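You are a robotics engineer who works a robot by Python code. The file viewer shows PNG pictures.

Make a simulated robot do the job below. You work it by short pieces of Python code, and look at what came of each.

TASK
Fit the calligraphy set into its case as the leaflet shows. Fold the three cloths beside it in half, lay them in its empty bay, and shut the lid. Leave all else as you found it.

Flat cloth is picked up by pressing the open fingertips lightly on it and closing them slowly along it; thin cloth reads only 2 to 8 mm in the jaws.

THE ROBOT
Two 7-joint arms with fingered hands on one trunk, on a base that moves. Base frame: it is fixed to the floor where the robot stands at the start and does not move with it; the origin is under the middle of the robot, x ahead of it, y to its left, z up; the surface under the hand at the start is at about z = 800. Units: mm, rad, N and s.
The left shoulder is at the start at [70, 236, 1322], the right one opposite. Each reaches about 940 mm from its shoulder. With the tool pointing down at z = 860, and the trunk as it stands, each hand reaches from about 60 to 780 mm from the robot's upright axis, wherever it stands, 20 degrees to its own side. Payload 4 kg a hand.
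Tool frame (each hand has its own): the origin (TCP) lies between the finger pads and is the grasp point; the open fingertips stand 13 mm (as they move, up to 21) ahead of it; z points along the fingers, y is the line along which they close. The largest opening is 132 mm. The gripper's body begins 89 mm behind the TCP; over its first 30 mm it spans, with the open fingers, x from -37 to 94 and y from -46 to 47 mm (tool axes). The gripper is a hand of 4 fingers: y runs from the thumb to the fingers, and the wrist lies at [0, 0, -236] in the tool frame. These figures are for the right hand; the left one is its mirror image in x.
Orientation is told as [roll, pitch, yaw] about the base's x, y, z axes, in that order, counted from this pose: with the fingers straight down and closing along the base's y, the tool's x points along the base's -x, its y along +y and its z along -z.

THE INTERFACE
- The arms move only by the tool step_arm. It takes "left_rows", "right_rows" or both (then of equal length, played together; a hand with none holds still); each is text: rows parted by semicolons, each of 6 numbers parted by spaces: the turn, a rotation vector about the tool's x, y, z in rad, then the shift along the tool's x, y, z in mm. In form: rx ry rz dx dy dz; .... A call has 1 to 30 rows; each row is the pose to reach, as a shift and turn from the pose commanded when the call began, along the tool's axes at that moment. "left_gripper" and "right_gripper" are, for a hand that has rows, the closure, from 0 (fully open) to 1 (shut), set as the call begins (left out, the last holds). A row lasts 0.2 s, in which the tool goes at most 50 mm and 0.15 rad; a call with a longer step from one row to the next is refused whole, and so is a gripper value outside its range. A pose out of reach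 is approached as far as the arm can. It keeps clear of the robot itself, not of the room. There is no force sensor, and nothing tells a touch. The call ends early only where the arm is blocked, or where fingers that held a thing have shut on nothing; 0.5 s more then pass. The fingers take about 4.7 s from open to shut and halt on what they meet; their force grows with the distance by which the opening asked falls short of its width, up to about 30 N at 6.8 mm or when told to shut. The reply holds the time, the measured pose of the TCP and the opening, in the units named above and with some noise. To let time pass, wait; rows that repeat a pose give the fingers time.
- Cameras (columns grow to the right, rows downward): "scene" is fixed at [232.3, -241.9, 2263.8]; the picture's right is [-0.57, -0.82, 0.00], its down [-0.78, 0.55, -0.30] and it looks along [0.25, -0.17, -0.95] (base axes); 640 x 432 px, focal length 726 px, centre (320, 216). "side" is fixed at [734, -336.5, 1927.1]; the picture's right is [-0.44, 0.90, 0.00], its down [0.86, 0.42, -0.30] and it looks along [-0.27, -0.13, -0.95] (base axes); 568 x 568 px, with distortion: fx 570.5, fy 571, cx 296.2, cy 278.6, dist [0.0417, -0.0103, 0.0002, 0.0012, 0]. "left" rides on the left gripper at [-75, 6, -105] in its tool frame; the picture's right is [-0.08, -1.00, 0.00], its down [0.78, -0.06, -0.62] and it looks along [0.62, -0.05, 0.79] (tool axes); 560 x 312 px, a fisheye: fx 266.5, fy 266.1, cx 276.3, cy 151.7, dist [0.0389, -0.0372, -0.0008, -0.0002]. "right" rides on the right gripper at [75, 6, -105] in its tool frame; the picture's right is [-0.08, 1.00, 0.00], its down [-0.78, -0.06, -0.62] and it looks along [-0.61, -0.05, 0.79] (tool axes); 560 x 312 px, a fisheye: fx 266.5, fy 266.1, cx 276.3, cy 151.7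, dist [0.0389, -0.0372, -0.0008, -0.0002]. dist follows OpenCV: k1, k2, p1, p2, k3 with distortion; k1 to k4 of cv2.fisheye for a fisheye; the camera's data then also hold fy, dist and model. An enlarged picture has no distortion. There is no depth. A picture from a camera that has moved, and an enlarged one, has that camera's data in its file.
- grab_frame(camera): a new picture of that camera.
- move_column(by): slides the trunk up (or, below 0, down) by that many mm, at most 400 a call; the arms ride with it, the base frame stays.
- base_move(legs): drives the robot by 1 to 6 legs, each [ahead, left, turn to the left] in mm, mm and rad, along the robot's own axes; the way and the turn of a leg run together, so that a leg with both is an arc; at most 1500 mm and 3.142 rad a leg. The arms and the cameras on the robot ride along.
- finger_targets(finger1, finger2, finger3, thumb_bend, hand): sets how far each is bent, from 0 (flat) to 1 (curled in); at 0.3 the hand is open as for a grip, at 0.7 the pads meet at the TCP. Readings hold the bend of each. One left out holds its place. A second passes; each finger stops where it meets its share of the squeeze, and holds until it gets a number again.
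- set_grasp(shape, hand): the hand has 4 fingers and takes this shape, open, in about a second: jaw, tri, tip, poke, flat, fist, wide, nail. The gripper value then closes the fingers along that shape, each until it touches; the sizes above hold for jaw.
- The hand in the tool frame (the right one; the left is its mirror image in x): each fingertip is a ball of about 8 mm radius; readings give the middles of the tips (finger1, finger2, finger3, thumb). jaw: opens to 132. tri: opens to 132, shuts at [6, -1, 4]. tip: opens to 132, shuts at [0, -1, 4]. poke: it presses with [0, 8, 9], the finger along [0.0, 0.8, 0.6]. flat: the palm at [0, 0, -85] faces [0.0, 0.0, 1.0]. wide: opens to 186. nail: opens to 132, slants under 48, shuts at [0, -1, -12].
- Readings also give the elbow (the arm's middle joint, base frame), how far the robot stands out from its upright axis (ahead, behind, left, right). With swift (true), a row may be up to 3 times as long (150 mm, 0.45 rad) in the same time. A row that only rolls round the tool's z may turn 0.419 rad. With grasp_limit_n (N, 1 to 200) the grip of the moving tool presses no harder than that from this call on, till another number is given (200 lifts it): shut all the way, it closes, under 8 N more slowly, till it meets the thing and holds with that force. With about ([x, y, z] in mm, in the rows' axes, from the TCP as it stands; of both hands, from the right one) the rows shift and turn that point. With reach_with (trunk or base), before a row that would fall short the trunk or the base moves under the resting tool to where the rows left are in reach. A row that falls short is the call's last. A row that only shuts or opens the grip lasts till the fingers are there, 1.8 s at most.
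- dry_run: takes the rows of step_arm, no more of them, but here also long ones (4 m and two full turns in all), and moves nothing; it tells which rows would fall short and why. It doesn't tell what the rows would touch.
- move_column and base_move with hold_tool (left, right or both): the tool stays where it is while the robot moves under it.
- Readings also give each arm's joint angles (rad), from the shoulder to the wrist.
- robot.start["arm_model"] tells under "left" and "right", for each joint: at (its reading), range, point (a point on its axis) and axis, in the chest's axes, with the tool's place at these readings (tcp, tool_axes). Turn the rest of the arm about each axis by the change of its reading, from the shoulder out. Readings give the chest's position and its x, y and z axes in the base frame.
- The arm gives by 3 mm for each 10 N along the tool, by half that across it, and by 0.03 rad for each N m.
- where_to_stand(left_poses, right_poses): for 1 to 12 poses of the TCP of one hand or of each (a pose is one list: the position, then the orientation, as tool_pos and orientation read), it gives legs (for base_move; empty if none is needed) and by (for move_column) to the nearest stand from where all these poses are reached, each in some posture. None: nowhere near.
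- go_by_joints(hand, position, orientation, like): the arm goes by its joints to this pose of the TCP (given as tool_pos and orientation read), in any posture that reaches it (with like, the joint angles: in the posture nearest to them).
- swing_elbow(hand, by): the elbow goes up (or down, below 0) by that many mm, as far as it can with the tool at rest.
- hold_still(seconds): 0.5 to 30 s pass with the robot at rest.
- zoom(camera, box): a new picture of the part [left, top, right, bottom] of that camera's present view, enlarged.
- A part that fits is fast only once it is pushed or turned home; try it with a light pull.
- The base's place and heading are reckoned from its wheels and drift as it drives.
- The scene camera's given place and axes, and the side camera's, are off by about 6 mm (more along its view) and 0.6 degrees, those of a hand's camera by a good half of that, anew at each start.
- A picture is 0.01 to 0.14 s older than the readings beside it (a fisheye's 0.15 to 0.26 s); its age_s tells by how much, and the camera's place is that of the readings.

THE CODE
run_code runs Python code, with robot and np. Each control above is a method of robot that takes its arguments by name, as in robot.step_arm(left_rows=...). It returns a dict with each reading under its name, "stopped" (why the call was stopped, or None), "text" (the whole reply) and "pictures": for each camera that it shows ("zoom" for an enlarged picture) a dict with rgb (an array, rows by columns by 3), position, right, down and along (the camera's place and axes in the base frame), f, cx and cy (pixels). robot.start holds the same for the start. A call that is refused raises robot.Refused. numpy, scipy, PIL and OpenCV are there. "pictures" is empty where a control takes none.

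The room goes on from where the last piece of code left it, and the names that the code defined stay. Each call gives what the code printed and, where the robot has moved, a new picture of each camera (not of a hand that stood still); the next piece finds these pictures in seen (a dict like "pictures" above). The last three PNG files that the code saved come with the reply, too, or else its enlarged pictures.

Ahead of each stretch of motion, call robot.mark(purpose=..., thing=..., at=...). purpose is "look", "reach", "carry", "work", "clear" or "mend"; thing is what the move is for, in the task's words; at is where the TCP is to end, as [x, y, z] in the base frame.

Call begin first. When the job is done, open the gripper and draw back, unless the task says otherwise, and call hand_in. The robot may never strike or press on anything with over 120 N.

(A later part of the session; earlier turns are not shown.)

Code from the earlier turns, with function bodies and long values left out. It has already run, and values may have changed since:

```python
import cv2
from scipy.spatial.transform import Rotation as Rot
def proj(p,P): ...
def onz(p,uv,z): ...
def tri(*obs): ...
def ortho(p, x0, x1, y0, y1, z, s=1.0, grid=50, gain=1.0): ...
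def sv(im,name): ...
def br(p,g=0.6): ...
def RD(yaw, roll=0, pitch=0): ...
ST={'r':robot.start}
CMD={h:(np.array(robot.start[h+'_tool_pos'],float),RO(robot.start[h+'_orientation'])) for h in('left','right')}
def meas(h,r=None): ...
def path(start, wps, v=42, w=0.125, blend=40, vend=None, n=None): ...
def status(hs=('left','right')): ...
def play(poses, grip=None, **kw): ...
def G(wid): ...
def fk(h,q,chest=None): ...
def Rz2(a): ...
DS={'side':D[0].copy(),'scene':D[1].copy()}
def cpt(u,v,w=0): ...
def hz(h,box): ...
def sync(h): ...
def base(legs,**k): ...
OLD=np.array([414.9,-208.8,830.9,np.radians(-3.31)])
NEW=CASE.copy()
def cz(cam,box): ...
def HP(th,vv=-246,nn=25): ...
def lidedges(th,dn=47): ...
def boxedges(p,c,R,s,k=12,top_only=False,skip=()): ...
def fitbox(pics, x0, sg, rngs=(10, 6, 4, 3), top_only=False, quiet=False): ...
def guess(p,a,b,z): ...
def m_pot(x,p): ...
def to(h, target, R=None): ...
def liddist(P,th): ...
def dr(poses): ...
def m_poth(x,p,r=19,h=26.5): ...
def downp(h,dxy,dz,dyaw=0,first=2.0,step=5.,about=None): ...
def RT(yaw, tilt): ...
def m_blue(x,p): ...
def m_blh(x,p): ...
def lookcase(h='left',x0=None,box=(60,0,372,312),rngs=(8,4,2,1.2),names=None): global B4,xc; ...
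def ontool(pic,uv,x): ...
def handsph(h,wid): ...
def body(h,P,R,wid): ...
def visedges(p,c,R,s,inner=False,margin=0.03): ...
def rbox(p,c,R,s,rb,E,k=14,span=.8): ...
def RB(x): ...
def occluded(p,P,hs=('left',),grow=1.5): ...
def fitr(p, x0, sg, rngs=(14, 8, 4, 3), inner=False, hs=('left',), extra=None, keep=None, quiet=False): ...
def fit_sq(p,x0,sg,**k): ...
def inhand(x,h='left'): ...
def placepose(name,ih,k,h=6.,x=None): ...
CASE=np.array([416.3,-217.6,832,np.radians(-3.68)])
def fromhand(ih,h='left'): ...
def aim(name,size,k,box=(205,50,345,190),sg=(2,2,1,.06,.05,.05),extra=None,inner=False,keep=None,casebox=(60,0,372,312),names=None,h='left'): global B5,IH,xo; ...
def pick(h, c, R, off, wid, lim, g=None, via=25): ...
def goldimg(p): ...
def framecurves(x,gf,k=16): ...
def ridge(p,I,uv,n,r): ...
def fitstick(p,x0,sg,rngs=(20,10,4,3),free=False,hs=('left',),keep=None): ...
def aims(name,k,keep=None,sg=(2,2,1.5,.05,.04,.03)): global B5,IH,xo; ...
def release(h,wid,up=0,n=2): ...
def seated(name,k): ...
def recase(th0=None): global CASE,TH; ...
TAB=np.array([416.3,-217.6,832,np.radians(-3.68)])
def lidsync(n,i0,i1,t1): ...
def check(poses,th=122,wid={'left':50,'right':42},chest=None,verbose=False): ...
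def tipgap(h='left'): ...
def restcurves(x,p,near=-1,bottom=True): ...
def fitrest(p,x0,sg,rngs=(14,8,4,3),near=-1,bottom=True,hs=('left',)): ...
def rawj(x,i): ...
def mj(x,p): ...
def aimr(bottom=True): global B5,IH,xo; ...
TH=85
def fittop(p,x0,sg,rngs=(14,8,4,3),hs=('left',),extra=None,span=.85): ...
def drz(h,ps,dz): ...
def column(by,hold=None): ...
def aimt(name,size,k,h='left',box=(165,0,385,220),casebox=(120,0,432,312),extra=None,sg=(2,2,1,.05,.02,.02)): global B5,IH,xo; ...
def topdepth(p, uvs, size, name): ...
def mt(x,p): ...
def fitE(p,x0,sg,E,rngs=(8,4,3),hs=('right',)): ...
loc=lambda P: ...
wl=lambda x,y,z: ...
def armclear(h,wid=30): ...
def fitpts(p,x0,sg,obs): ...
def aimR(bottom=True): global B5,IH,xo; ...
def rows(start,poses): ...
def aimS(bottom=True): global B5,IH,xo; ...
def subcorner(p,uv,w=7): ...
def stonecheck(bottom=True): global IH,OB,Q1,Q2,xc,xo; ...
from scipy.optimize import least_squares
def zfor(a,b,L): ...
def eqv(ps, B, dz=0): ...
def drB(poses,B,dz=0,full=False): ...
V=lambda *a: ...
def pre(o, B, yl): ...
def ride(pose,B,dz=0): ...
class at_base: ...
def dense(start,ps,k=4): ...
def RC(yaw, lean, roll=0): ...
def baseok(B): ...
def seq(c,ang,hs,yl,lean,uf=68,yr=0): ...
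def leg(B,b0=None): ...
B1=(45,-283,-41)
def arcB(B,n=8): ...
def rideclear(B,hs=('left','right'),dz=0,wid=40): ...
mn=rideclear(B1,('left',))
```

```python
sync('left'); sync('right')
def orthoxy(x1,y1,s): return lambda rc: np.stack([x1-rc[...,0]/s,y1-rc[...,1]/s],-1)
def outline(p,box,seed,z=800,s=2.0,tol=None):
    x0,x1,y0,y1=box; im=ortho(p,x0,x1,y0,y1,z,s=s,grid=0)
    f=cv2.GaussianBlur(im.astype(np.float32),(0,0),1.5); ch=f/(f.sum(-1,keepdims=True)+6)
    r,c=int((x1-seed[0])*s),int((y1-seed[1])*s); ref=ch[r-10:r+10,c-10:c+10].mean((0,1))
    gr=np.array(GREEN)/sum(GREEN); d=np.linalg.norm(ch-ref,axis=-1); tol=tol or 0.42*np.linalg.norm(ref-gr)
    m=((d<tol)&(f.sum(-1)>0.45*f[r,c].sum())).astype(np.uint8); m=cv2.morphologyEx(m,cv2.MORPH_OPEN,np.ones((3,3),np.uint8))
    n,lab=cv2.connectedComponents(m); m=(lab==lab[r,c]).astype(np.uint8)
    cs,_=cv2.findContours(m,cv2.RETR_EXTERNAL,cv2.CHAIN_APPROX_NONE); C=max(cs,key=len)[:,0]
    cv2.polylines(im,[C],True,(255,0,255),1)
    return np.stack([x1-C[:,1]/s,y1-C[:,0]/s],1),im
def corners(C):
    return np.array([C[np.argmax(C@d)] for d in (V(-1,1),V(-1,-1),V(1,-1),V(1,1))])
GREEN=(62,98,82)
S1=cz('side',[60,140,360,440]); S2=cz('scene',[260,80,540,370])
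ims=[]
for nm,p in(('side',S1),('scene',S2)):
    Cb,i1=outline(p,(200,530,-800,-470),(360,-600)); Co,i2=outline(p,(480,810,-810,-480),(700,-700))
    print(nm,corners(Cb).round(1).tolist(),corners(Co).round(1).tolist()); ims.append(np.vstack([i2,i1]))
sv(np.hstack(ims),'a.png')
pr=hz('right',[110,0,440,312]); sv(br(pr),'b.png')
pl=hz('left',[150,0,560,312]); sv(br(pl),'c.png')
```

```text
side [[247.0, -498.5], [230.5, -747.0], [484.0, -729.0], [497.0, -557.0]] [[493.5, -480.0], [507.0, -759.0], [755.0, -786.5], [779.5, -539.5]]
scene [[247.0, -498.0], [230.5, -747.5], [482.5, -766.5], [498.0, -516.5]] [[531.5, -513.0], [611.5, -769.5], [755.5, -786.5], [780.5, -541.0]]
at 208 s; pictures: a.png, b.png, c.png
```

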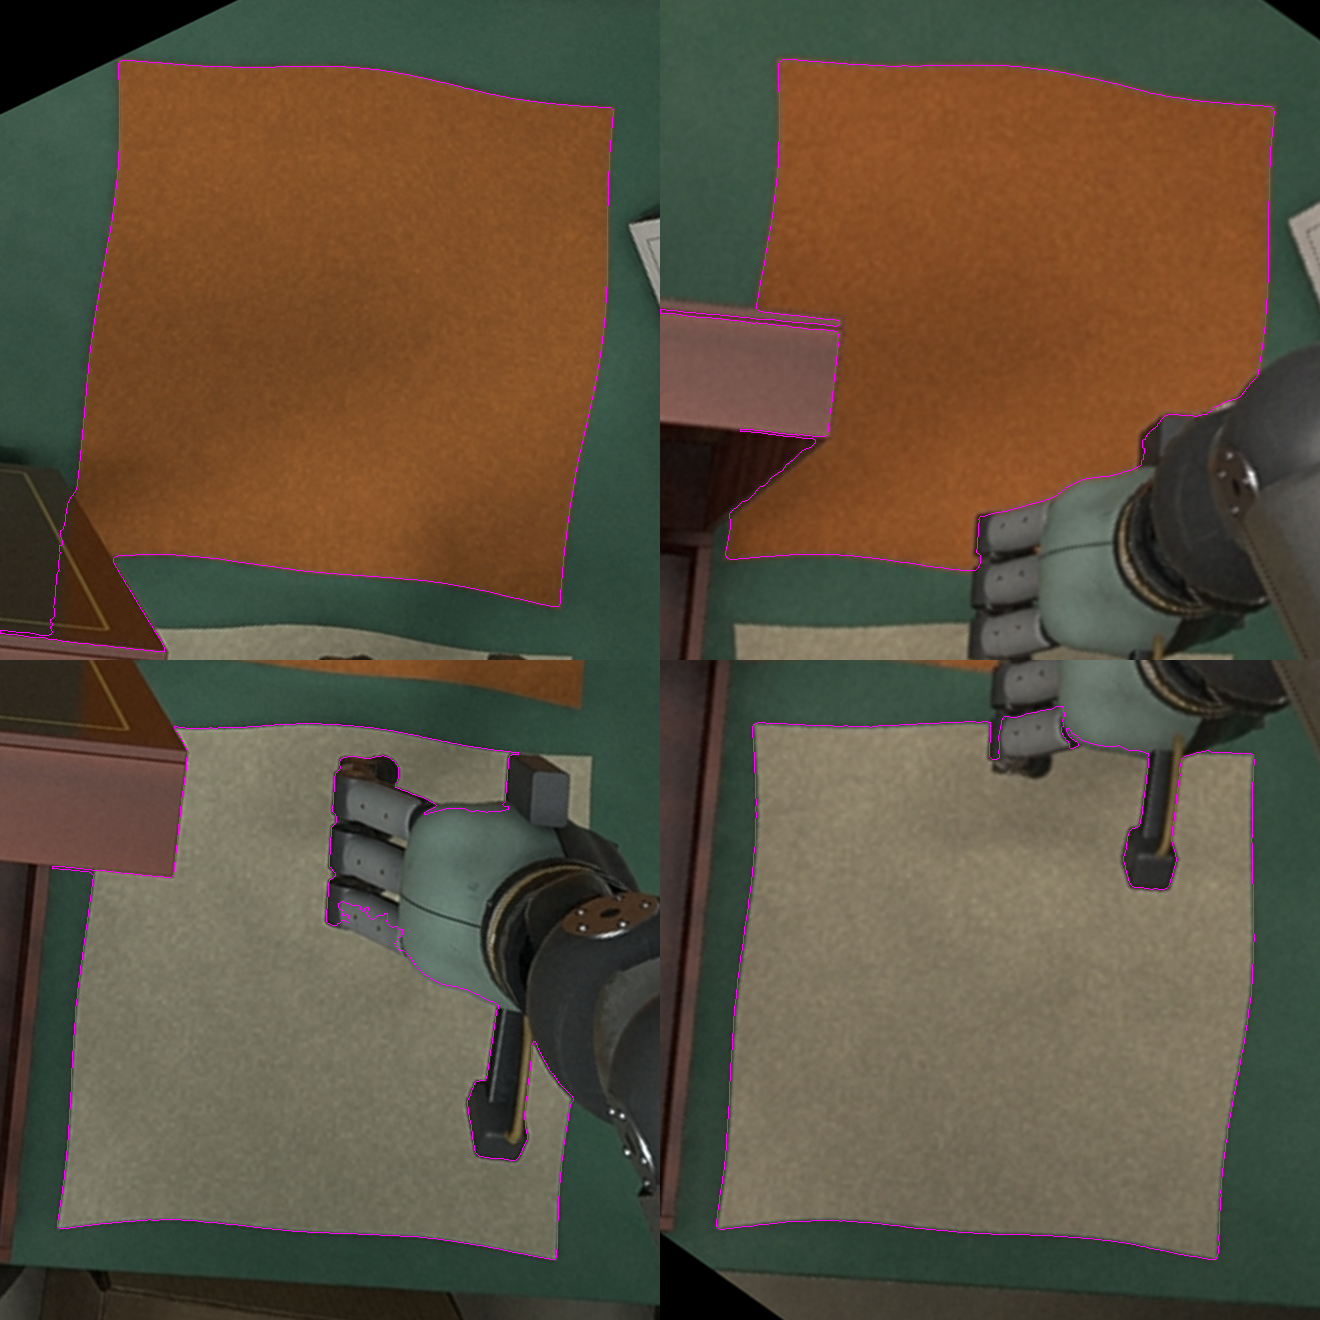

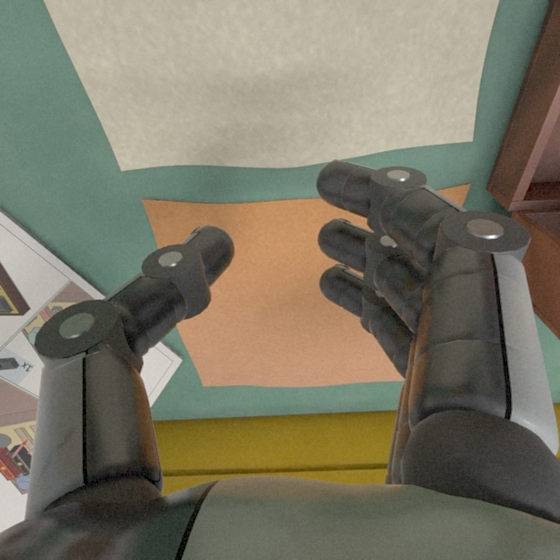

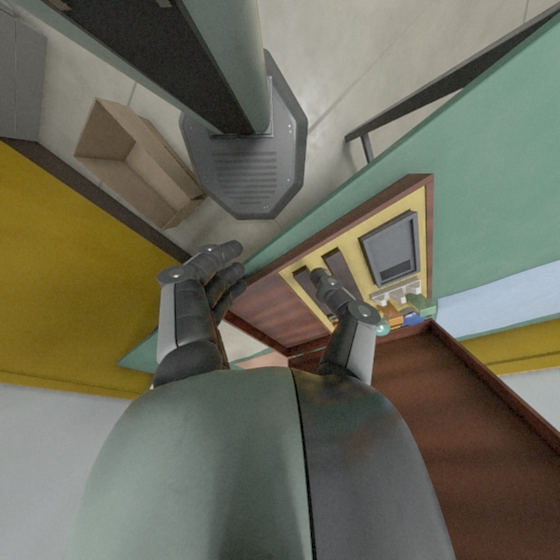

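```python
CL={'beige':V([247,-498.3],[230.3,-747.5],[482.7,-766.7],[498.2,-516.3]),'orange':V([531.3,-512.8],[506.5,-759.3],[755.6,-786.8],[780.3,-540.2])}
S3=cz('scene',[0,220,200,420]); Cbl,i3=outline(S3,(560,880,-140,180),(700,0)); print(corners(Cbl).round(1).tolist())
old=[CL['beige'][2],CL['beige'][3],CL['orange'][1],CL['orange'][0],CL['orange'][2]]
uv=[(121,171),(473,141),(143,199),(470,184),(202,387)]
def fitdrift(p,uv,old,z0=799):
    def res(x): return np.concatenate([proj(p,np.r_[Rz2(x[2])[:2,:2]@o+x[:2],x[3]])-u for o,u in zip(old,uv)])
    s=least_squares(res,[0,0,0,z0],x_scale=[1,1,.002,1]); print('drift',s.x[:2].round(1),np.degrees(s.x[2]).round(2),'z',s.x[3].round(1),'res',s.fun.round(1)); return s.x
x=fitdrift(pr,uv,old)
T=lambda x,o: Rz2(x[2])[:2,:2]@np.array(o)[:2]+x[:2]
for nm,uv_,P in [('case front-left',(433,174),cpt(-146,101,1)),('case rear-left',(437,320),cpt(146,101,1))]:
    print(nm,onz(pl,uv_,830.5).round(1),T(x,P).round(1))
print('hand: told now',meas('right')[0],'expected',T(x,(480,-645.6)).round(1))
for z in(100,150,200): print(z,[ (Rz2(0.686)@(onz(pl,u,z)-V(42.7,-283.7,0))).round()[:2].tolist() for u in [(180,115),(183,140),(203,193),(236,219),(274,217),(303,185),(307,125),(268,52)]])
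print('box',[onz(pl,u,245).round()[:2].tolist() for u in [(97,98),(75,156),(168,227),(205,197)]])
sv(i3,'a.png')
```

```text
[[597.5, 154.0], [582.0, -93.5], [832.5, -111.5], [846.5, 103.0]]
drift [-10.7   1.3] 1.76 z 799.6 res [-0.5 -0.2  0.4 -0.3  0.1  0.  -0.4  0.8  0.7 -0.4]
case front-left [278.1 -89.4 830.5] [273.8 -91.2]
case rear-left [ 590.7 -104.9  830.5] [ 565.  -112.2]
hand: told now [ 488.6 -632.7  931.5] expected [ 488.9 -629.3]
100 [[-163.0, -298.0], [-87.0, -320.0], [125.0, -304.0], [266.0, -143.0], [257.0, 102.0], [93.0, 271.0], [-128.0, 267.0], [-308.0, 101.0]]
150 [[-151.0, -274.0], [-79.0, -295.0], [121.0, -279.0], [255.0, -127.0], [246.0, 104.0], [92.0, 264.0], [-118.0, 260.0], [-288.0, 104.0]]
200 [[-139.0, -249.0], [-71.0, -269.0], [118.0, -254.0], [244.0, -111.0], [235.0, 107.0], [90.0, 257.0], [-107.0, 253.0], [-268.0, 106.0]]
box [[-406.0, -565.0], [-434.0, -832.0], [-57.0, -833.0], [-1.0, -543.0]]
at 208 s; pictures: a.png
```

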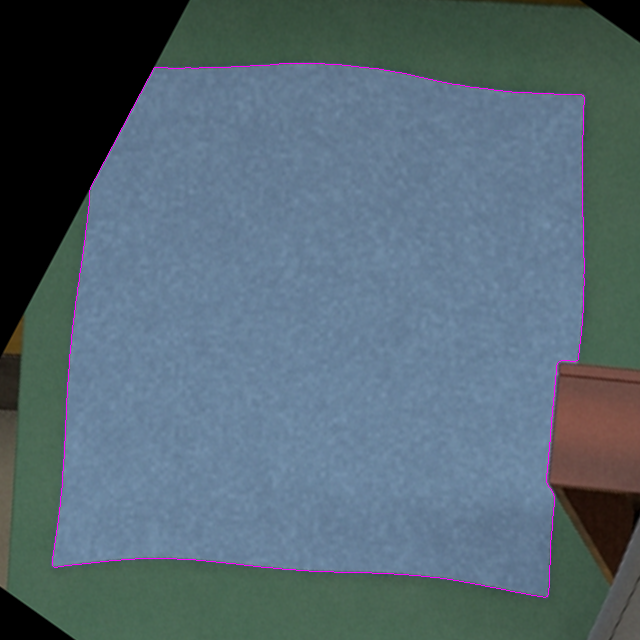

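```python
CL['blue']=V([597.5,154],[582,-93.5],[832.5,-111.5],[848,136.5])
OUT={'beige':outline(S2,(200,530,-800,-470),(360,-600))[0],'orange':outline(S1,(480,810,-810,-480),(700,-700))[0],'blue':Cbl}
BOX=V([-394,-548],[-37,-607],[-83,-883]); LEG=V(300,160)
def drift(x):
    global NEW,CASE,TAB,BOX,LEG
    Q=Rz2(x[2])[:2,:2]; f=lambda a: np.r_[Q@a[:2]+x[:2],a[2],a[3]+x[2]]
    NEW=f(NEW); CASE=f(CASE); TAB=f(np.array(TAB,float))
    for D in(CL,OUT):
        for k in D: D[k]=D[k]@Q.T+x[:2]
    BOX=BOX@Q.T+x[:2]; LEG=Q@LEG+x[:2]
drift(x); print(CASE,TAB,CL['beige'].round(1))
def pinches(nm,hs=78):
    c=CL[nm]; m=c.mean(0); d=(c[2]+c[3]-c[0]-c[1]); d/=np.linalg.norm(d); n=V(-d[1],d[0]); o=[]
    a=(OUT[nm]-m)@d; b=(OUT[nm]-m)@n
    for s in(1,-1):
        k=np.abs(a-s*hs)<12; l=b[k&(b>110)&(b<140)]; r=b[k&(b<-110)&(b>-140)]
        off=(np.median(l)+np.median(r))/2 if len(l) and len(r) else 0
        print(nm,s,'edges',np.median(l).round(1) if len(l) else None,np.median(r).round(1) if len(r) else None)
        o.append(m+s*hs*d+0.6*off*n)
    return o[0],o[1],np.degrees(np.arctan2(d[1],d[0]))
PF,PN,ang=pinches('beige'); print(PF,PN,ang)
ZP=838
pL=path(CMD['left'],[(V(400,-440,905),RD(ang+170)),(V(PF[0]+4,PF[1]+40,880),RD(ang+180)),(np.r_[PF,ZP],RD(ang+180))],blend=60)
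pR=path(CMD['right'],[(V(PN[0]+30,PN[1],880),RD(ang)),(np.r_[PN,ZP],RD(ang))],blend=50)
print(len(pL),len(pR))
check({'left':pL,'right':pR},TH,{'left':50,'right':46},verbose=True); dr({'left':pL,'right':pR})
```

```text
[ 4.12116233e+02 -2.02462719e+02  8.32000000e+02 -7.20130908e-02] [ 4.12051299e+02 -2.03443456e+02  8.32000000e+02 -3.35387190e-02] [[ 251.4 -489.2]
 [ 242.4 -738.8]
 [ 495.3 -750.2]
 [ 503.1 -499.5]]
beige 1 edges 120.6 -128.4
beige -1 edges 123.4 -125.3
[ 450.87380095 -625.14783788] [ 295.09505448 -616.6529259 ] -2.4662874366595857
13 8
left rows 13 ik err 0.0 lid: arm 53 (row 8) hand 55 (row 8) wall 268 elbow [ 455. -374. 1279.] q [ 1.12 -0.05 -1.8   0.81 -1.11 -0.2   1.51]
 arm [67 82 84 86 86 83 69 53 53 59 61 60 62] 
 hand [245 219 193 167 142 111  84  62  55  66  88 105 114]
right rows 13 ik err 0.1 lid: arm 123 (row 0) hand 94 (row 0) wall 347 elbow [ 124. -781. 1308.] q [ 1.21  0.37 -2.05  1.62 -0.97 -0.36  0.58]
arm to arm 24
every row is in reach
at 208 s; pictures: scene, side
```

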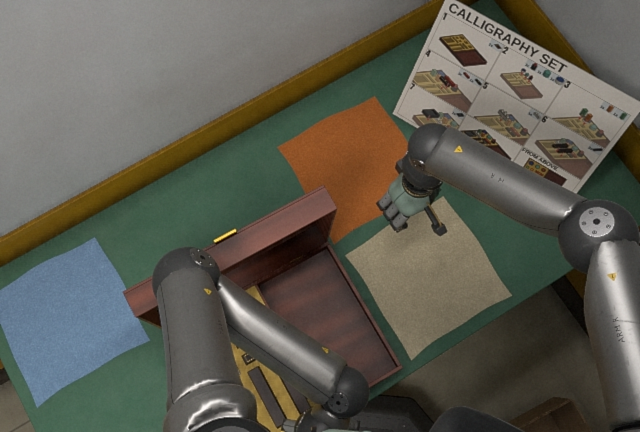

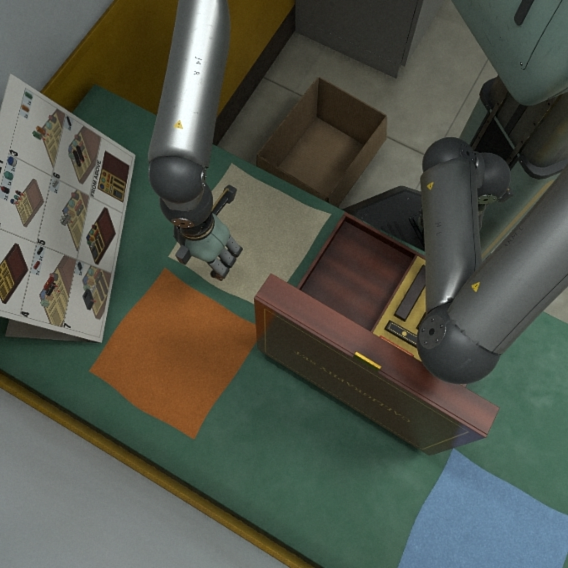

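```python
A=cz('side',[160,175,255,290]); B_=cz('scene',[365,145,460,245])
p0,R0_=meas('right')
def dots(p):
    im=br(p).copy()
    for z in(-100,-130,-160):
        for x_ in(-60,-40,0,75,94):
            u=proj(p,p0+R0_@V(x_,0,z)); cv2.circle(im,(int(u[0]),int(u[1])),3,(255,0,255) if x_<0 else (0,255,255),-1)
    return im
sv(dots(A),'a.png'); sv(dots(B_),'b.png')
```

```text
at 208 s; pictures: a.png, b.png
```

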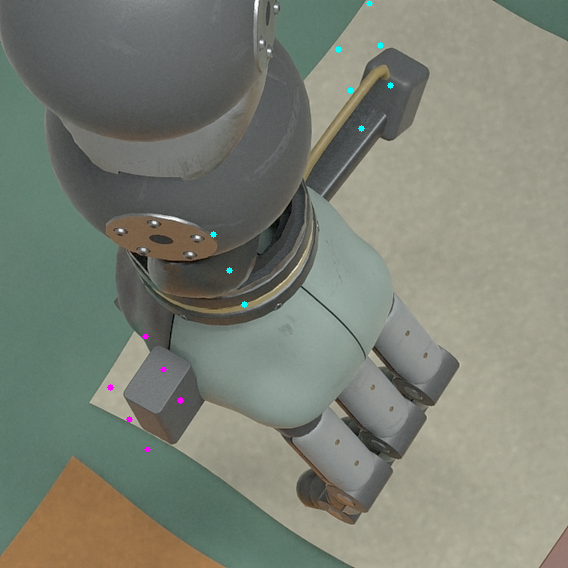

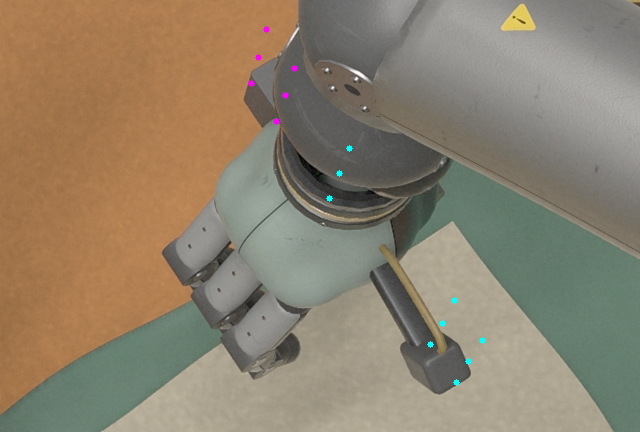

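```python
X=tri((A,(160,411)),(B_,(251,71))); X=X[0] if isinstance(X,tuple) else X
print('box corner in tool axes',(R0_.T@(X-p0)).round())
_hs=handsph
def handsph(h,wid):
    c,r=_hs(h,wid); sx=1 if h=='right' else -1
    return np.vstack([c,[[-sx*45,0,-128],[-sx*45,0,-108]]]),np.r_[r,15,15]
PF,PN,ang=pinches('beige',85)
pL=path(CMD['left'],[(V(405,-440,905),RD(ang+170)),(V(PF[0]+4,PF[1]+40,880),RD(ang+180)),(np.r_[PF,ZP],RD(ang+180))],blend=60)
pR=path(CMD['right'],[(V(PN[0]+30,PN[1],880),RD(ang)),(np.r_[PN,ZP],RD(ang))],blend=50)
check({'left':pL,'right':pR},TH,{'left':50,'right':46},verbose=True); dr({'left':pL,'right':pR})
for lean,roll in [(20,0),(25,0),(25,15),(30,0),(25,-10)]:
    o={}
    for h,P,u,y,pp in(('left',PF,83,180,pL),('right',PN,-87,0,pR)):
        R=RD(ang+y); Rc=RC(y,lean); Rr=RC(y,lean,roll)
        o[h]=pp[::3]+[pp[-1]]*(6-len(pp[::3]))+dense(pp[-1],[(np.r_[P,811],R),(np.r_[P,940],R),(cpt(u,-330,105),Rc),(cpt(u,-250,85),Rc),(cpt(u,-180,45),Rr),(cpt(u,-130,3),Rr),(cpt(u,-130,70),Rr)],3)
    print('==',lean,roll); check(o,TH,{'left':20,'right':20},verbose=True); dr(o)
```

```text
box corner in tool axes [ -54.    9. -138.]
beige 1 edges 121.0 -127.7
beige -1 edges 123.4 -125.2
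left rows 13 ik err 0.0 lid: arm 47 (row 8) hand 41 (row 7) wall 267 elbow [ 455. -374. 1279.] q [ 1.12 -0.05 -1.8   0.79 -1.11 -0.18  1.49]
 arm [67 82 84 86 86 83 65 48 47 58 60 58 60] 
 hand [243 214 185 157 122  86  57  41  49  61  84 101 109]
right rows 13 ik err 0.2 lid: arm 123 (row 0) hand 94 (row 0) wall 332 elbow [ 120. -783. 1308.] q [ 1.21  0.39 -2.06  1.64 -0.96 -0.37  0.58]
arm to arm 16
every row is in reach
== 20 0
left rows 27 ik err 0.3 lid: arm 22 (row 23) hand 24 (row 17) wall 254 elbow [ 574. -148. 1315.] q [ 1.18  0.7  -1.99  2.06 -1.26 -0.9   2.01]
 arm [ 67  87  65  58  60  60  57  54  53  67  93 123 102  86  78  66  61  62
  69  61  49  39  30  22  33  46  63] 
 hand [243 157  57  61 113 113 113 113 113 112 111 110  87  67  56  38  26  24
  29  37  49  40  34  32  37  51  67]
right rows 27 ik err 0.2 lid: arm 123 (row 0) hand 99 (row 0) wall 332 elbow [ 205. -609. 1223.] q [ 0.91 -0.16 -1.92  1.77 -1.38 -1.02  1.32]
arm to arm 16
every row is in reach
== 25 0
left rows 27 ik err 0.3 lid: arm 36 (row 23) hand 25 (row 17) wall 253 elbow [ 574. -199. 1328.] q [ 1.27  0.56 -2.17  2.06 -1.29 -0.94  2.24]
 arm [ 67  87  65  58  60  60  57  54  53  67  93 123 104  92  89  78  73  74
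  80  75  64  54  44  36  47  60  76] 
 hand [243 157  57  61 113 113 113 113 113 112 111 110  88  72  59  46  34  25
  30  39  51  42  35  32  39  53  67]
right rows 27 ik err 0.3 lid: arm 123 (row 0) hand 99 (row 0) wall 332 elbow [ 156. -615. 1178.] q [ 0.74 -0.05 -1.81  1.8  -1.35 -1.26  1.12]
arm to arm 16
every row is in reach
== 25 15
left rows 27 ik err 0.3 lid: arm 24 (row 23) hand 25 (row 17) wall 246 elbow [ 581.  -86. 1354.] q [ 1.32  0.88 -2.43  2.18 -0.17 -1.08  1.2 ]
 arm [ 67  87  65  58  60  60  57  54  53  67  93 123 104  92  89  78  73  74
  82  62  44  37  29  24  33  42  53] 
 hand [243 157  57  61 113 113 113 113 113 112 111 110  88  72  59  46  34  25
  30  42  56  46  39  35  43  58  69]
right rows 27 ik err 18.5 lid: arm 123 (row 0) hand 99 (row 0) wall 332 elbow [  47. -504. 1103.] q [ 0.2  -0.1  -1.37  1.61 -1.43 -1.89  0.65]
arm to arm 16
every row is in reach
== 30 0
left rows 27 ik err 0.3 lid: arm 49 (row 23) hand 25 (row 17) wall 263 elbow [ 561. -250. 1331.] q [ 1.31  0.4  -2.31  2.05 -1.38 -0.97  2.5 ]
 arm [ 67  87  65  58  60  60  57  54  53  67  93 123 107  98  99  90  85  86
  92  89  78  67  58  49  60  72  87] 
 hand [243 157  57  61 113 113 113 113 113 112 111 110  89  74  58  46  34  25
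  30  41  53  43  36  33  40  55  67]
right rows 27 ik err 0.2 lid: arm 123 (row 0) hand 99 (row 0) wall 332 elbow [ 117. -643. 1164.] q [ 0.69  0.08 -1.85  1.88 -0.81 -1.4   0.59]
arm to arm 16
every row is in reach
== 25 -10
left rows 27 ik err 0.3 lid: arm 42 (row 23) hand 25 (row 17) wall 266 elbow [ 558. -267. 1339.] q [ 1.33  0.36 -2.24  1.95 -1.42 -0.7   2.44]
 arm [ 67  87  65  58  60  60  57  54  53  67  93 123 104  92  89  78  73  74
  78  79  71  61  51  42  54  66  85] 
 hand [243 157  57  61 113 113 113 113 113 112 111 110  88  72  59  46  34  25
  29  37  48  39  33  31  36  50  66]
right rows 27 ik err 0.3 lid: arm 123 (row 0) hand 99 (row 0) wall 332 elbow [ 162. -680. 1221.] q [ 0.94  0.08 -1.98  1.93 -0.78 -1.05  0.78]
arm to arm 16
every row is in reach
at 208 s; pictures: scene, side
```

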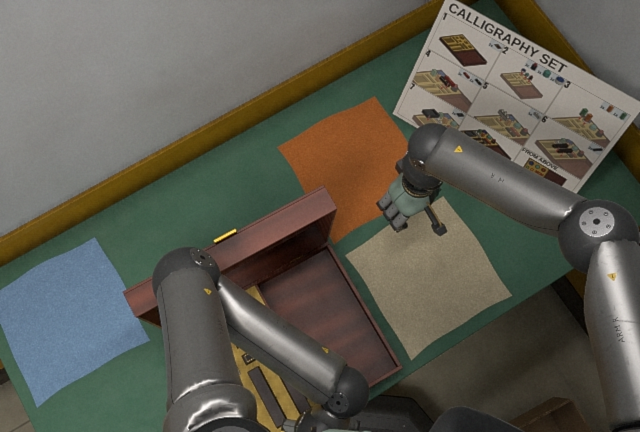

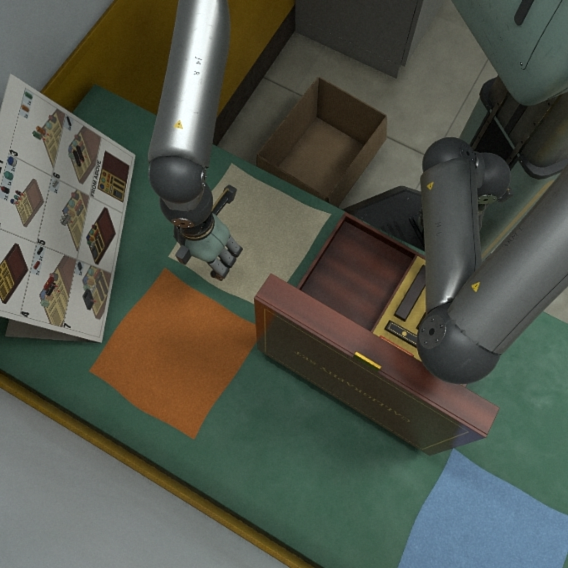

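```python
robot.mark(purpose='reach',thing='beige cloth',at=[float(PF[0]),float(PF[1]),811.])
play({'left':pL,'right':pR},{'left':G(46),'right':G(46)},grasp_limit_n=200); status()
pr=hz('right',[60,0,500,312]); pl=hz('left',[60,0,500,312])
sv(np.hstack([br(pl),br(pr)]),'a.png')
```

```text
left [ 454.1 -628.2  838.8] [  0.    0.  177.2] w 45.8 err [-3.8 -3.1  0.8] [ 0.   0.  -0.3] elbow [457.0, -374.9, 1285.1] q [1.141, -0.04, -1.843, 0.843, -1.096, -0.161, 1.538]
right [ 286.7 -622.5  838.7] [-0.1  0.  -1.2] w 46.5 err [-1.4 -6.2  0.7] [-0.1  0.   1.3] elbow [114.9, -787.1, 1309.2] q [1.216, 0.398, -2.054, 1.655, -0.97, -0.38, 0.562]
t 211.6 chest [44.6, -287.1, 1436.7] base [42.7, -283.6, -0.686] stopped None
at 212 s; pictures: scene, right, left, side, a.png
```

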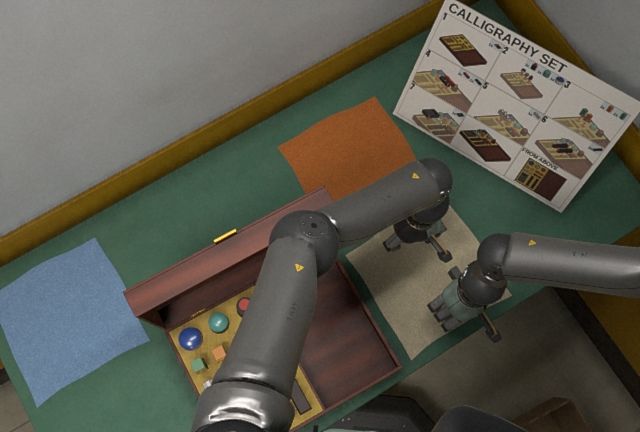

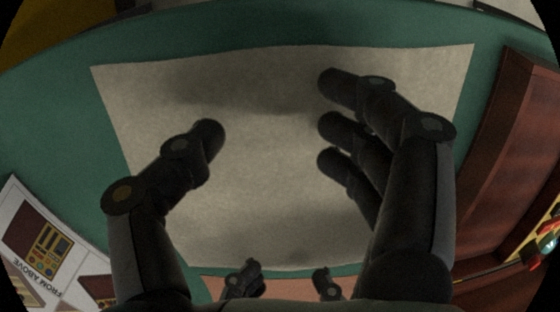

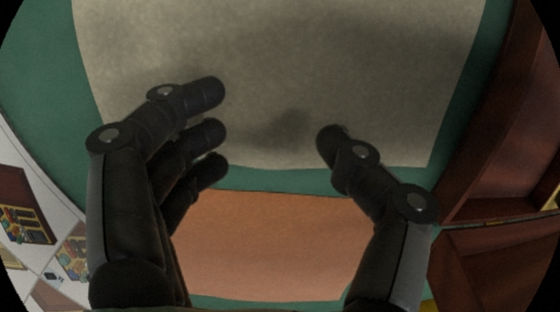

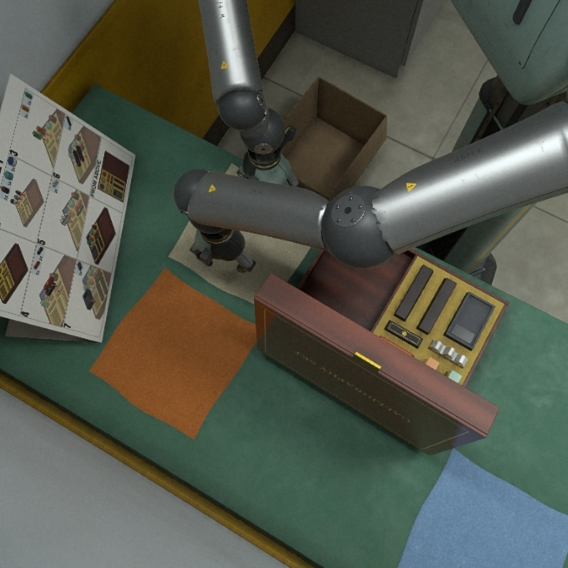

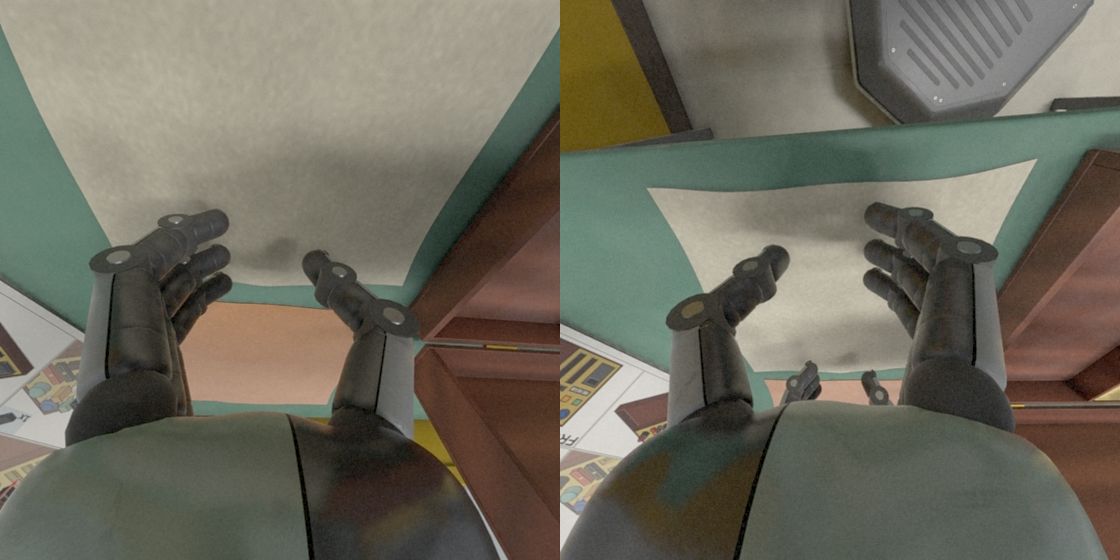

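```python
sync('left'); sync('right')
from scipy.ndimage import map_coordinates
def template(nm,Cs):
    # smooth edges of the cloth: points and outward normals
    c=CL[nm]; P=[];N=[]; C=np.vstack(Cs)
    for i in range(4):
        a,b=c[i],c[(i+1)%4]; L=np.linalg.norm(b-a); d=(b-a)/L; n=V(d[1],-d[0]); n*=np.sign(n@(a-c.mean(0)))
        s=(C-a)@d/L; o=(C-a)@n; k=(s>0.01)&(s<0.99)&(np.abs(o)<9); s,o=s[k],o[k]
        Bf=lambda s: np.stack([np.sin(np.pi*j*s) for j in range(1,6)],1)
        w=least_squares(lambda w: np.r_[Bf(s)@w-o,0.5*w],np.zeros(5),loss='cauchy',f_scale=0.5).x
        t=np.linspace(.03,.97,32); P.append(a+t[:,None]*L*d+(Bf(t)@w)[:,None]*n); N.append(np.tile(n,(32,1)))
    return np.vstack(P),np.vstack(N)
def clothfit(p,nm,rngs=(10,5,3),z0=799.):
    P,N=template(nm,[OUT[nm]]); m=CL[nm].mean(0); x=V(0,0,0,z0)
    f=cv2.GaussianBlur(p['rgb'].astype(np.float32),(0,0),1.0); S=f.sum(-1)+6; ch=f/S[...,None]; H,W=S.shape
    def W3(x,Q): return np.c_[(Q-m)@Rz2(x[2])[:2,:2].T+m+x[:2],np.full(len(Q),x[3])]
    for rg in rngs:
        t=np.linspace(-rg,rg,41); ob=[]
        for q,n in zip(P,N):
            uv=proj(p,W3(x,q+t[:,None]*n))
            if not np.isfinite(uv).all() or uv.min()<2 or uv[:,0].max()>W-3 or uv[:,1].max()>H-3: continue
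            c=np.stack([map_coordinates(f[...,k],uv[:,::-1].T,order=1) for k in range(3)],1); a,b=c[:4].mean(0),c[-4:].mean(0)
            cb=b/b.sum()
            if not(cb[1]>0.365 and cb[0]<0.31 and a.sum()>0.9*b.sum() and np.linalg.norm(a/a.sum()-cb)>0.06): continue
            s=(c-a)@(b-a)/((b-a)@(b-a)); i=np.argmax(s>0.5)
            if i<1: continue
            fr=(0.5-s[i-1])/(s[i]-s[i-1]); ob.append((q,n,uv[i-1]+fr*(uv[i]-uv[i-1])))
        def res(x): 
            R=Rz2(x[2])[:2,:2]; return np.r_[[(onz(p,u,x[3])[:2]-(R@(q-m)+m+x[:2]))@(R@n) for q,n,u in ob],(x-V(0,0,0,z0))/V(10,10,.03,8)*0.5]
        s=least_squares(res,x,x_scale=[1,1,.003,1],loss='soft_l1',f_scale=0.5); x=s.x
    im=br(p).copy()
    for u in proj(p,W3(x,P)):
        if np.isfinite(u).all() and np.abs(u).max()<2000: cv2.circle(im,(int(u[0]),int(u[1])),1,(255,0,255),-1)
    print(nm,'n',len(ob),'shift',x[:2].round(1),'deg',np.degrees(x[2]).round(2),'z',x[3].round(1),'rms',np.sqrt(np.mean(s.fun**2)).round(2))
    return (lambda Q: W3(x,np.atleast_2d(Q))[0]),im
pr=hz('right',[60,0,500,312]); pl=hz('left',[60,0,500,312])
fL,i1=clothfit(pl,'beige'); fR,i2=clothfit(pr,'beige'); sv(np.hstack([i1,i2]),'a.png')
print(fL(PF).round(1),meas('left')[0],fR(PN).round(1),meas('right')[0])
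print(ST['r']['left_fingertips'],ST['r']['right_fingertips'])
```

```text
beige n 45 shift [ 0.3 -3.6] deg -0.43 z 796.6 rms 0.48
beige n 53 shift [0.9 0.8] deg 0.2 z 799.3 rms 0.34
[ 458.1 -629.3  796.6] [ 454.1 -628.2  838.8] [ 289.  -615.8  799.3] [ 286.7 -622.5  838.7]
[[-22.9, 31.2, 4.8], [0.7, 30.3, 5.3], [22.8, 29.4, 5.4], [0.0, -32.2, 3.2]] [[22.8, 31.2, 5.6], [0.3, 30.6, 4.6], [-22.6, 30.5, 5.5], [0.0, -33.1, 3.5]]
at 212 s; pictures: a.png
```

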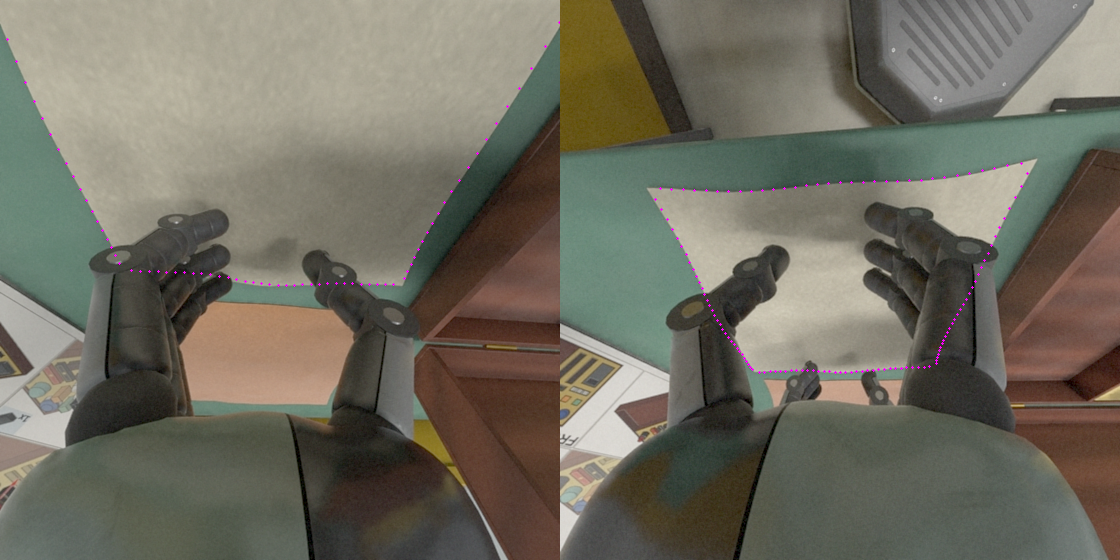

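```python
tL=fL(PF); tR=fR(PN)
def downto(h,xy,z,R):
    p0,Ra=CMD[h]; t=V(xy[0],xy[1],z); rv=Rot.from_matrix(Ra.T@R).as_rotvec()
    return [(np.r_[p0[:2]+a*(t[:2]-p0[:2]),p0[2]+b*(t[2]-p0[2])],Ra@Rot.from_rotvec(rv*a).as_matrix()) for a,b in((.7,.4),(1,.75),(1,.92),(1,1))]
robot.mark(purpose='reach',thing='beige cloth',at=[float(tL[0]),float(tL[1]),811.])
play({'left':downto('left',tL[:2]+[0,-1],811,RD(ang+180)),'right':downto('right',tR[:2]+[0,1],811,RD(ang))}); status()
print(ST['r']['left_fingertips'],ST['r']['right_fingertips'])
pr=hz('right',[170,50,400,230]); pl=hz('left',[150,50,380,230]); sv(np.hstack([br(pl),br(pr)]),'a.png')
```

```text
left [ 457.6 -631.   812.1] [  0.2   0.  177.2] w 46.3 err [-0.5 -0.7  1.1] [-0.2  0.  -0.3] elbow [433.1, -386.1, 1270.8] q [1.091, -0.11, -1.876, 0.665, -1.042, -0.113, 1.456]
right [ 289.1 -614.3  813.4] [ 0.2  0.  -1.2] w 46.8 err [0.1 0.5 2.4] [ 0.2 -0.   1.3] elbow [119.9, -775.0, 1290.9] q [1.164, 0.358, -2.063, 1.573, -0.929, -0.38, 0.522]
t 213.0 chest [43.5, -286.3, 1437.1] base [42.7, -283.7, -0.686] stopped None
[[-22.9, 31.2, 4.8], [0.7, 30.3, 5.3], [22.8, 29.4, 5.4], [0.0, -32.2, 3.2]] [[22.9, 30.2, 5.1], [0.3, 30.6, 4.6], [-22.6, 30.5, 5.5], [0.0, -33.1, 3.5]]
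at 213 s; pictures: scene, right, left, side, a.png
```

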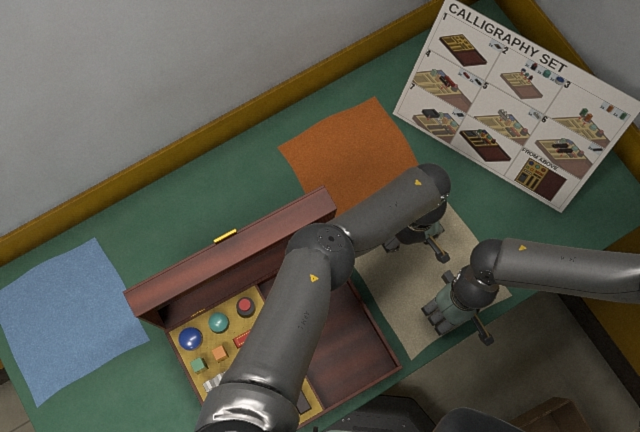

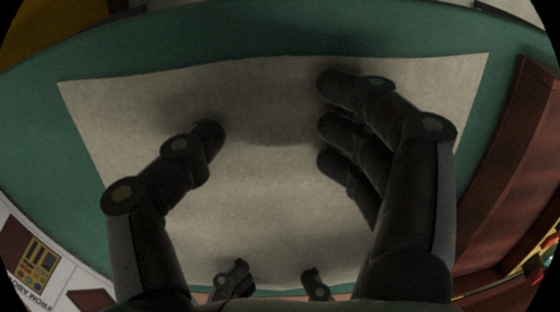

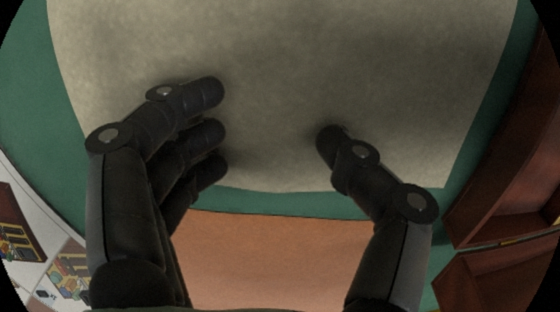

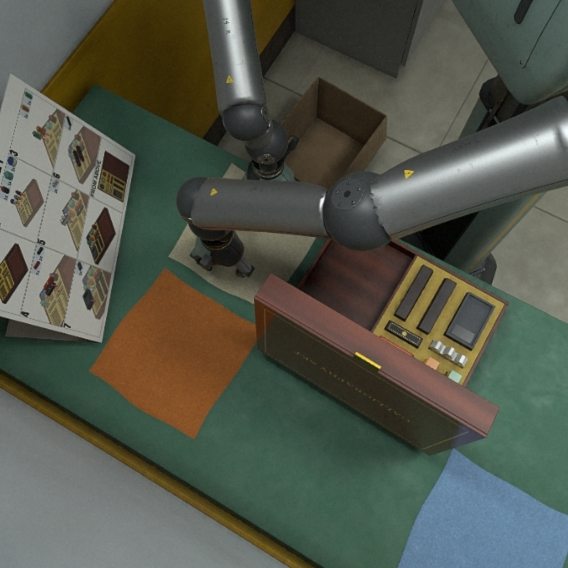

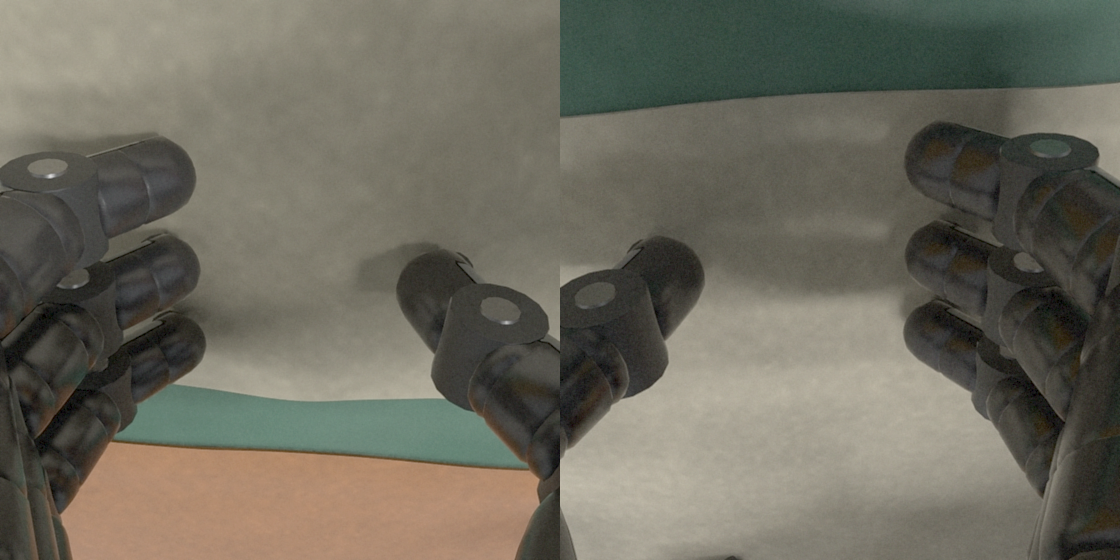

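```python
CMD['right']=(CMD['right'][0],Rz2(np.radians(1.3))@CMD['right'][1])
robot.mark(purpose='work',thing='beige cloth',at=[float(x) for x in CMD['left'][0]])
pl_=(CMD['left'][0]+[0,0,-1.0],CMD['left'][1])
play({'left':[pl_]*8,'right':[CMD['right']]*8},{'left':1.0,'right':1.0}); status()
print(ST['r']['left_fingertips'],ST['r']['right_fingertips'])
pr=hz('right',[170,50,400,230]); pl=hz('left',[150,50,380,230]); sv(np.hstack([br(pl),br(pr)]),'a.png')
```

```text
left [ 457.5 -632.8  812.5] [  0.5   0.  177.3] w 24.7 err [-0.6 -2.5  2.5] [-0.5  0.  -0.3] elbow [433.1, -386.1, 1270.8] q [1.091, -0.108, -1.874, 0.668, -1.037, -0.113, 1.456]
right [ 289.  -612.8  813.7] [ 0.3 -0.2 -0.9] w 27.0 err [0.  2.  2.7] [ 0.3 -0.2  0.3] elbow [119.9, -775.0, 1290.9] q [1.166, 0.36, -2.063, 1.576, -0.925, -0.382, 0.518]
t 215.2 chest [43.1, -286.1, 1436.9] base [42.7, -283.6, -0.686] stopped None
[[-23.4, 20.6, 5.1], [0.2, 24.8, 5.4], [22.5, 6.2, 4.8], [0.2, -20.9, 2.2]] [[23.1, 28.5, 4.9], [0.3, 9.9, 5.5], [-22.6, 11.1, 5.7], [-0.2, -28.1, 3.8]]
at 215 s; pictures: scene, right, left, side, a.png
```

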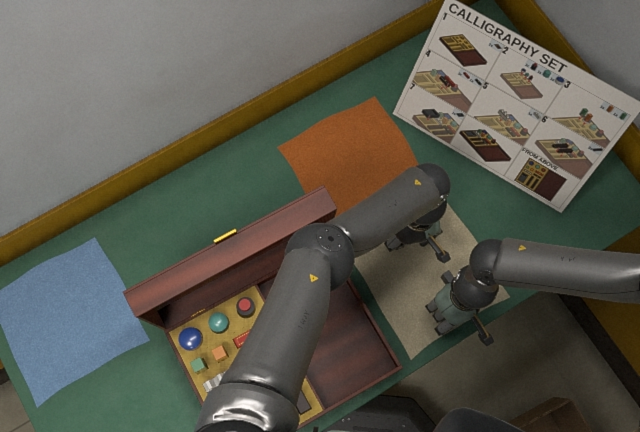

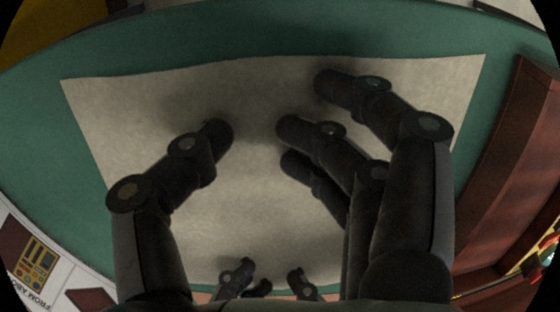

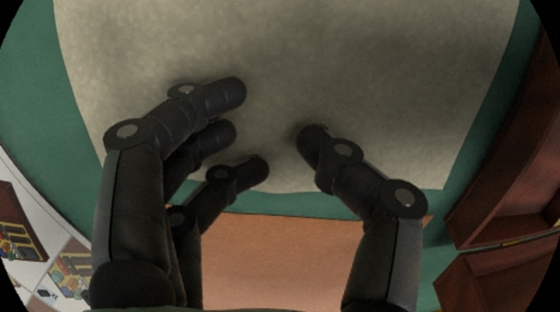

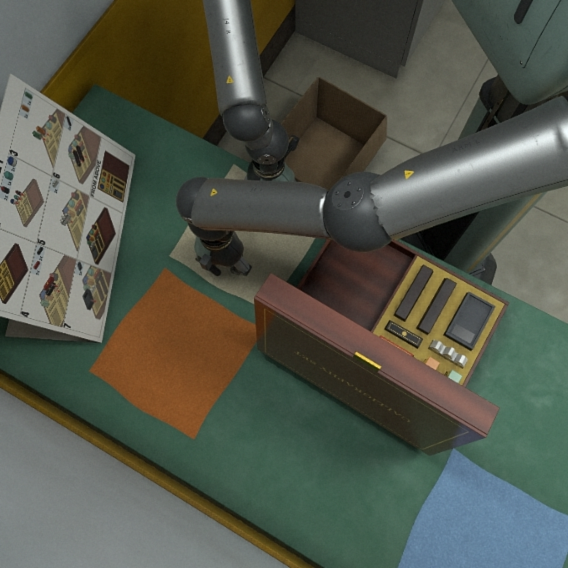

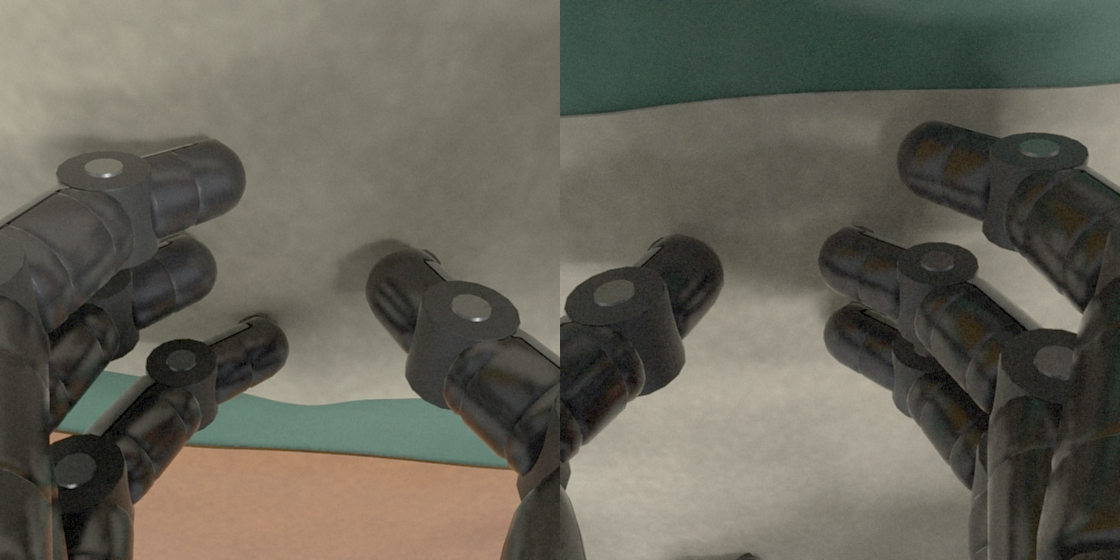

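```python
def rise(dz,n):
    return {h:[(CMD[h][0]+[0,0,dz[h]*min(1,(i+1)/max(1,n-2))],CMD[h][1]) for i in range(n)] for h in dz}
def lookpinch():
    status(); print(ST['r']['left_fingertips'],ST['r']['right_fingertips'])
    global pr,pl
    pr=hz('right',[140,30,430,250]); pl=hz('left',[120,30,410,250]); sv(np.hstack([br(pl),br(pr)]),'a.png')
play(rise({'left':1.4,'right':1.6},5)); lookpinch()
```

```text
STOPPED t: 217.0
left_tool_pos: [457.2, -630.4, 812.2]
left_orientation: [0.001, 0.0, 3.093]
left_gripper_width: 2.3
left_shape: jaw
left_bend: [0.74, 0.67, 0.79, 0.78]
left_fingertips: [[-23.1, 0.9, 0.1], [0.1, 12.8, 4.0], [22.7, -11.8, -2.2], [0.5, 4.3, -4.1]]
left_joint angles: [1.091, -0.108, -1.876, 0.672, -1.045, -0.115, 1.457]
left_elbow: [432.8, -385.1, 1271.1]
right_tool_pos: [289.0, -615.0, 814.8]
right_orientation: [-0.002, 0.003, -0.017]
right_gripper_width: 0.0
right_shape: jaw
right_bend: [0.67, 0.71, 0.73, 0.7]
right_fingertips: [[22.4, 12.5, 6.0], [-0.2, 3.3, 5.6], [-22.7, -0.3, 6.6], [0.1, -11.3, 4.8]]
right_joint angles: [1.168, 0.358, -2.061, 1.574, -0.937, -0.382, 0.524]
right_elbow: [121.0, -775.1, 1292.0]
left joints allow a turn about the tool's z of: [4.887, -3.142]
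right joints allow a turn about the tool's z of: [3.142, -3.84]
trunk travel left (down, up): [-916.0, 24.0]
robot x, y, heading: [42.7, -283.6, -0.686]
stands out: [610.0, 290.0, 300.0, 410.0]
chest position: [43.6, -286.4, 1437.0]
chest axes: [[0.7755, -0.6314, -0.003], [0.6314, 0.7755, 0.0007], [0.0019, -0.0024, 1.0]]
stopped in row 3 (right hand): the held thing left the tool; the commanded pose is now the measured one
Traceback (most recent call last):
  File "code135", line 7, in <module>
    play(rise({'left':1.4,'right':1.6},5)); lookpinch()
    ~~~~^^^^^^^^^^^^^^^^^^^^^^^^^^^^^^^^^^
  File "code9", line 67, in play
    raise RuntimeError('stopped')
RuntimeError: stopped
at 217 s; pictures: scene, right, left, side
```

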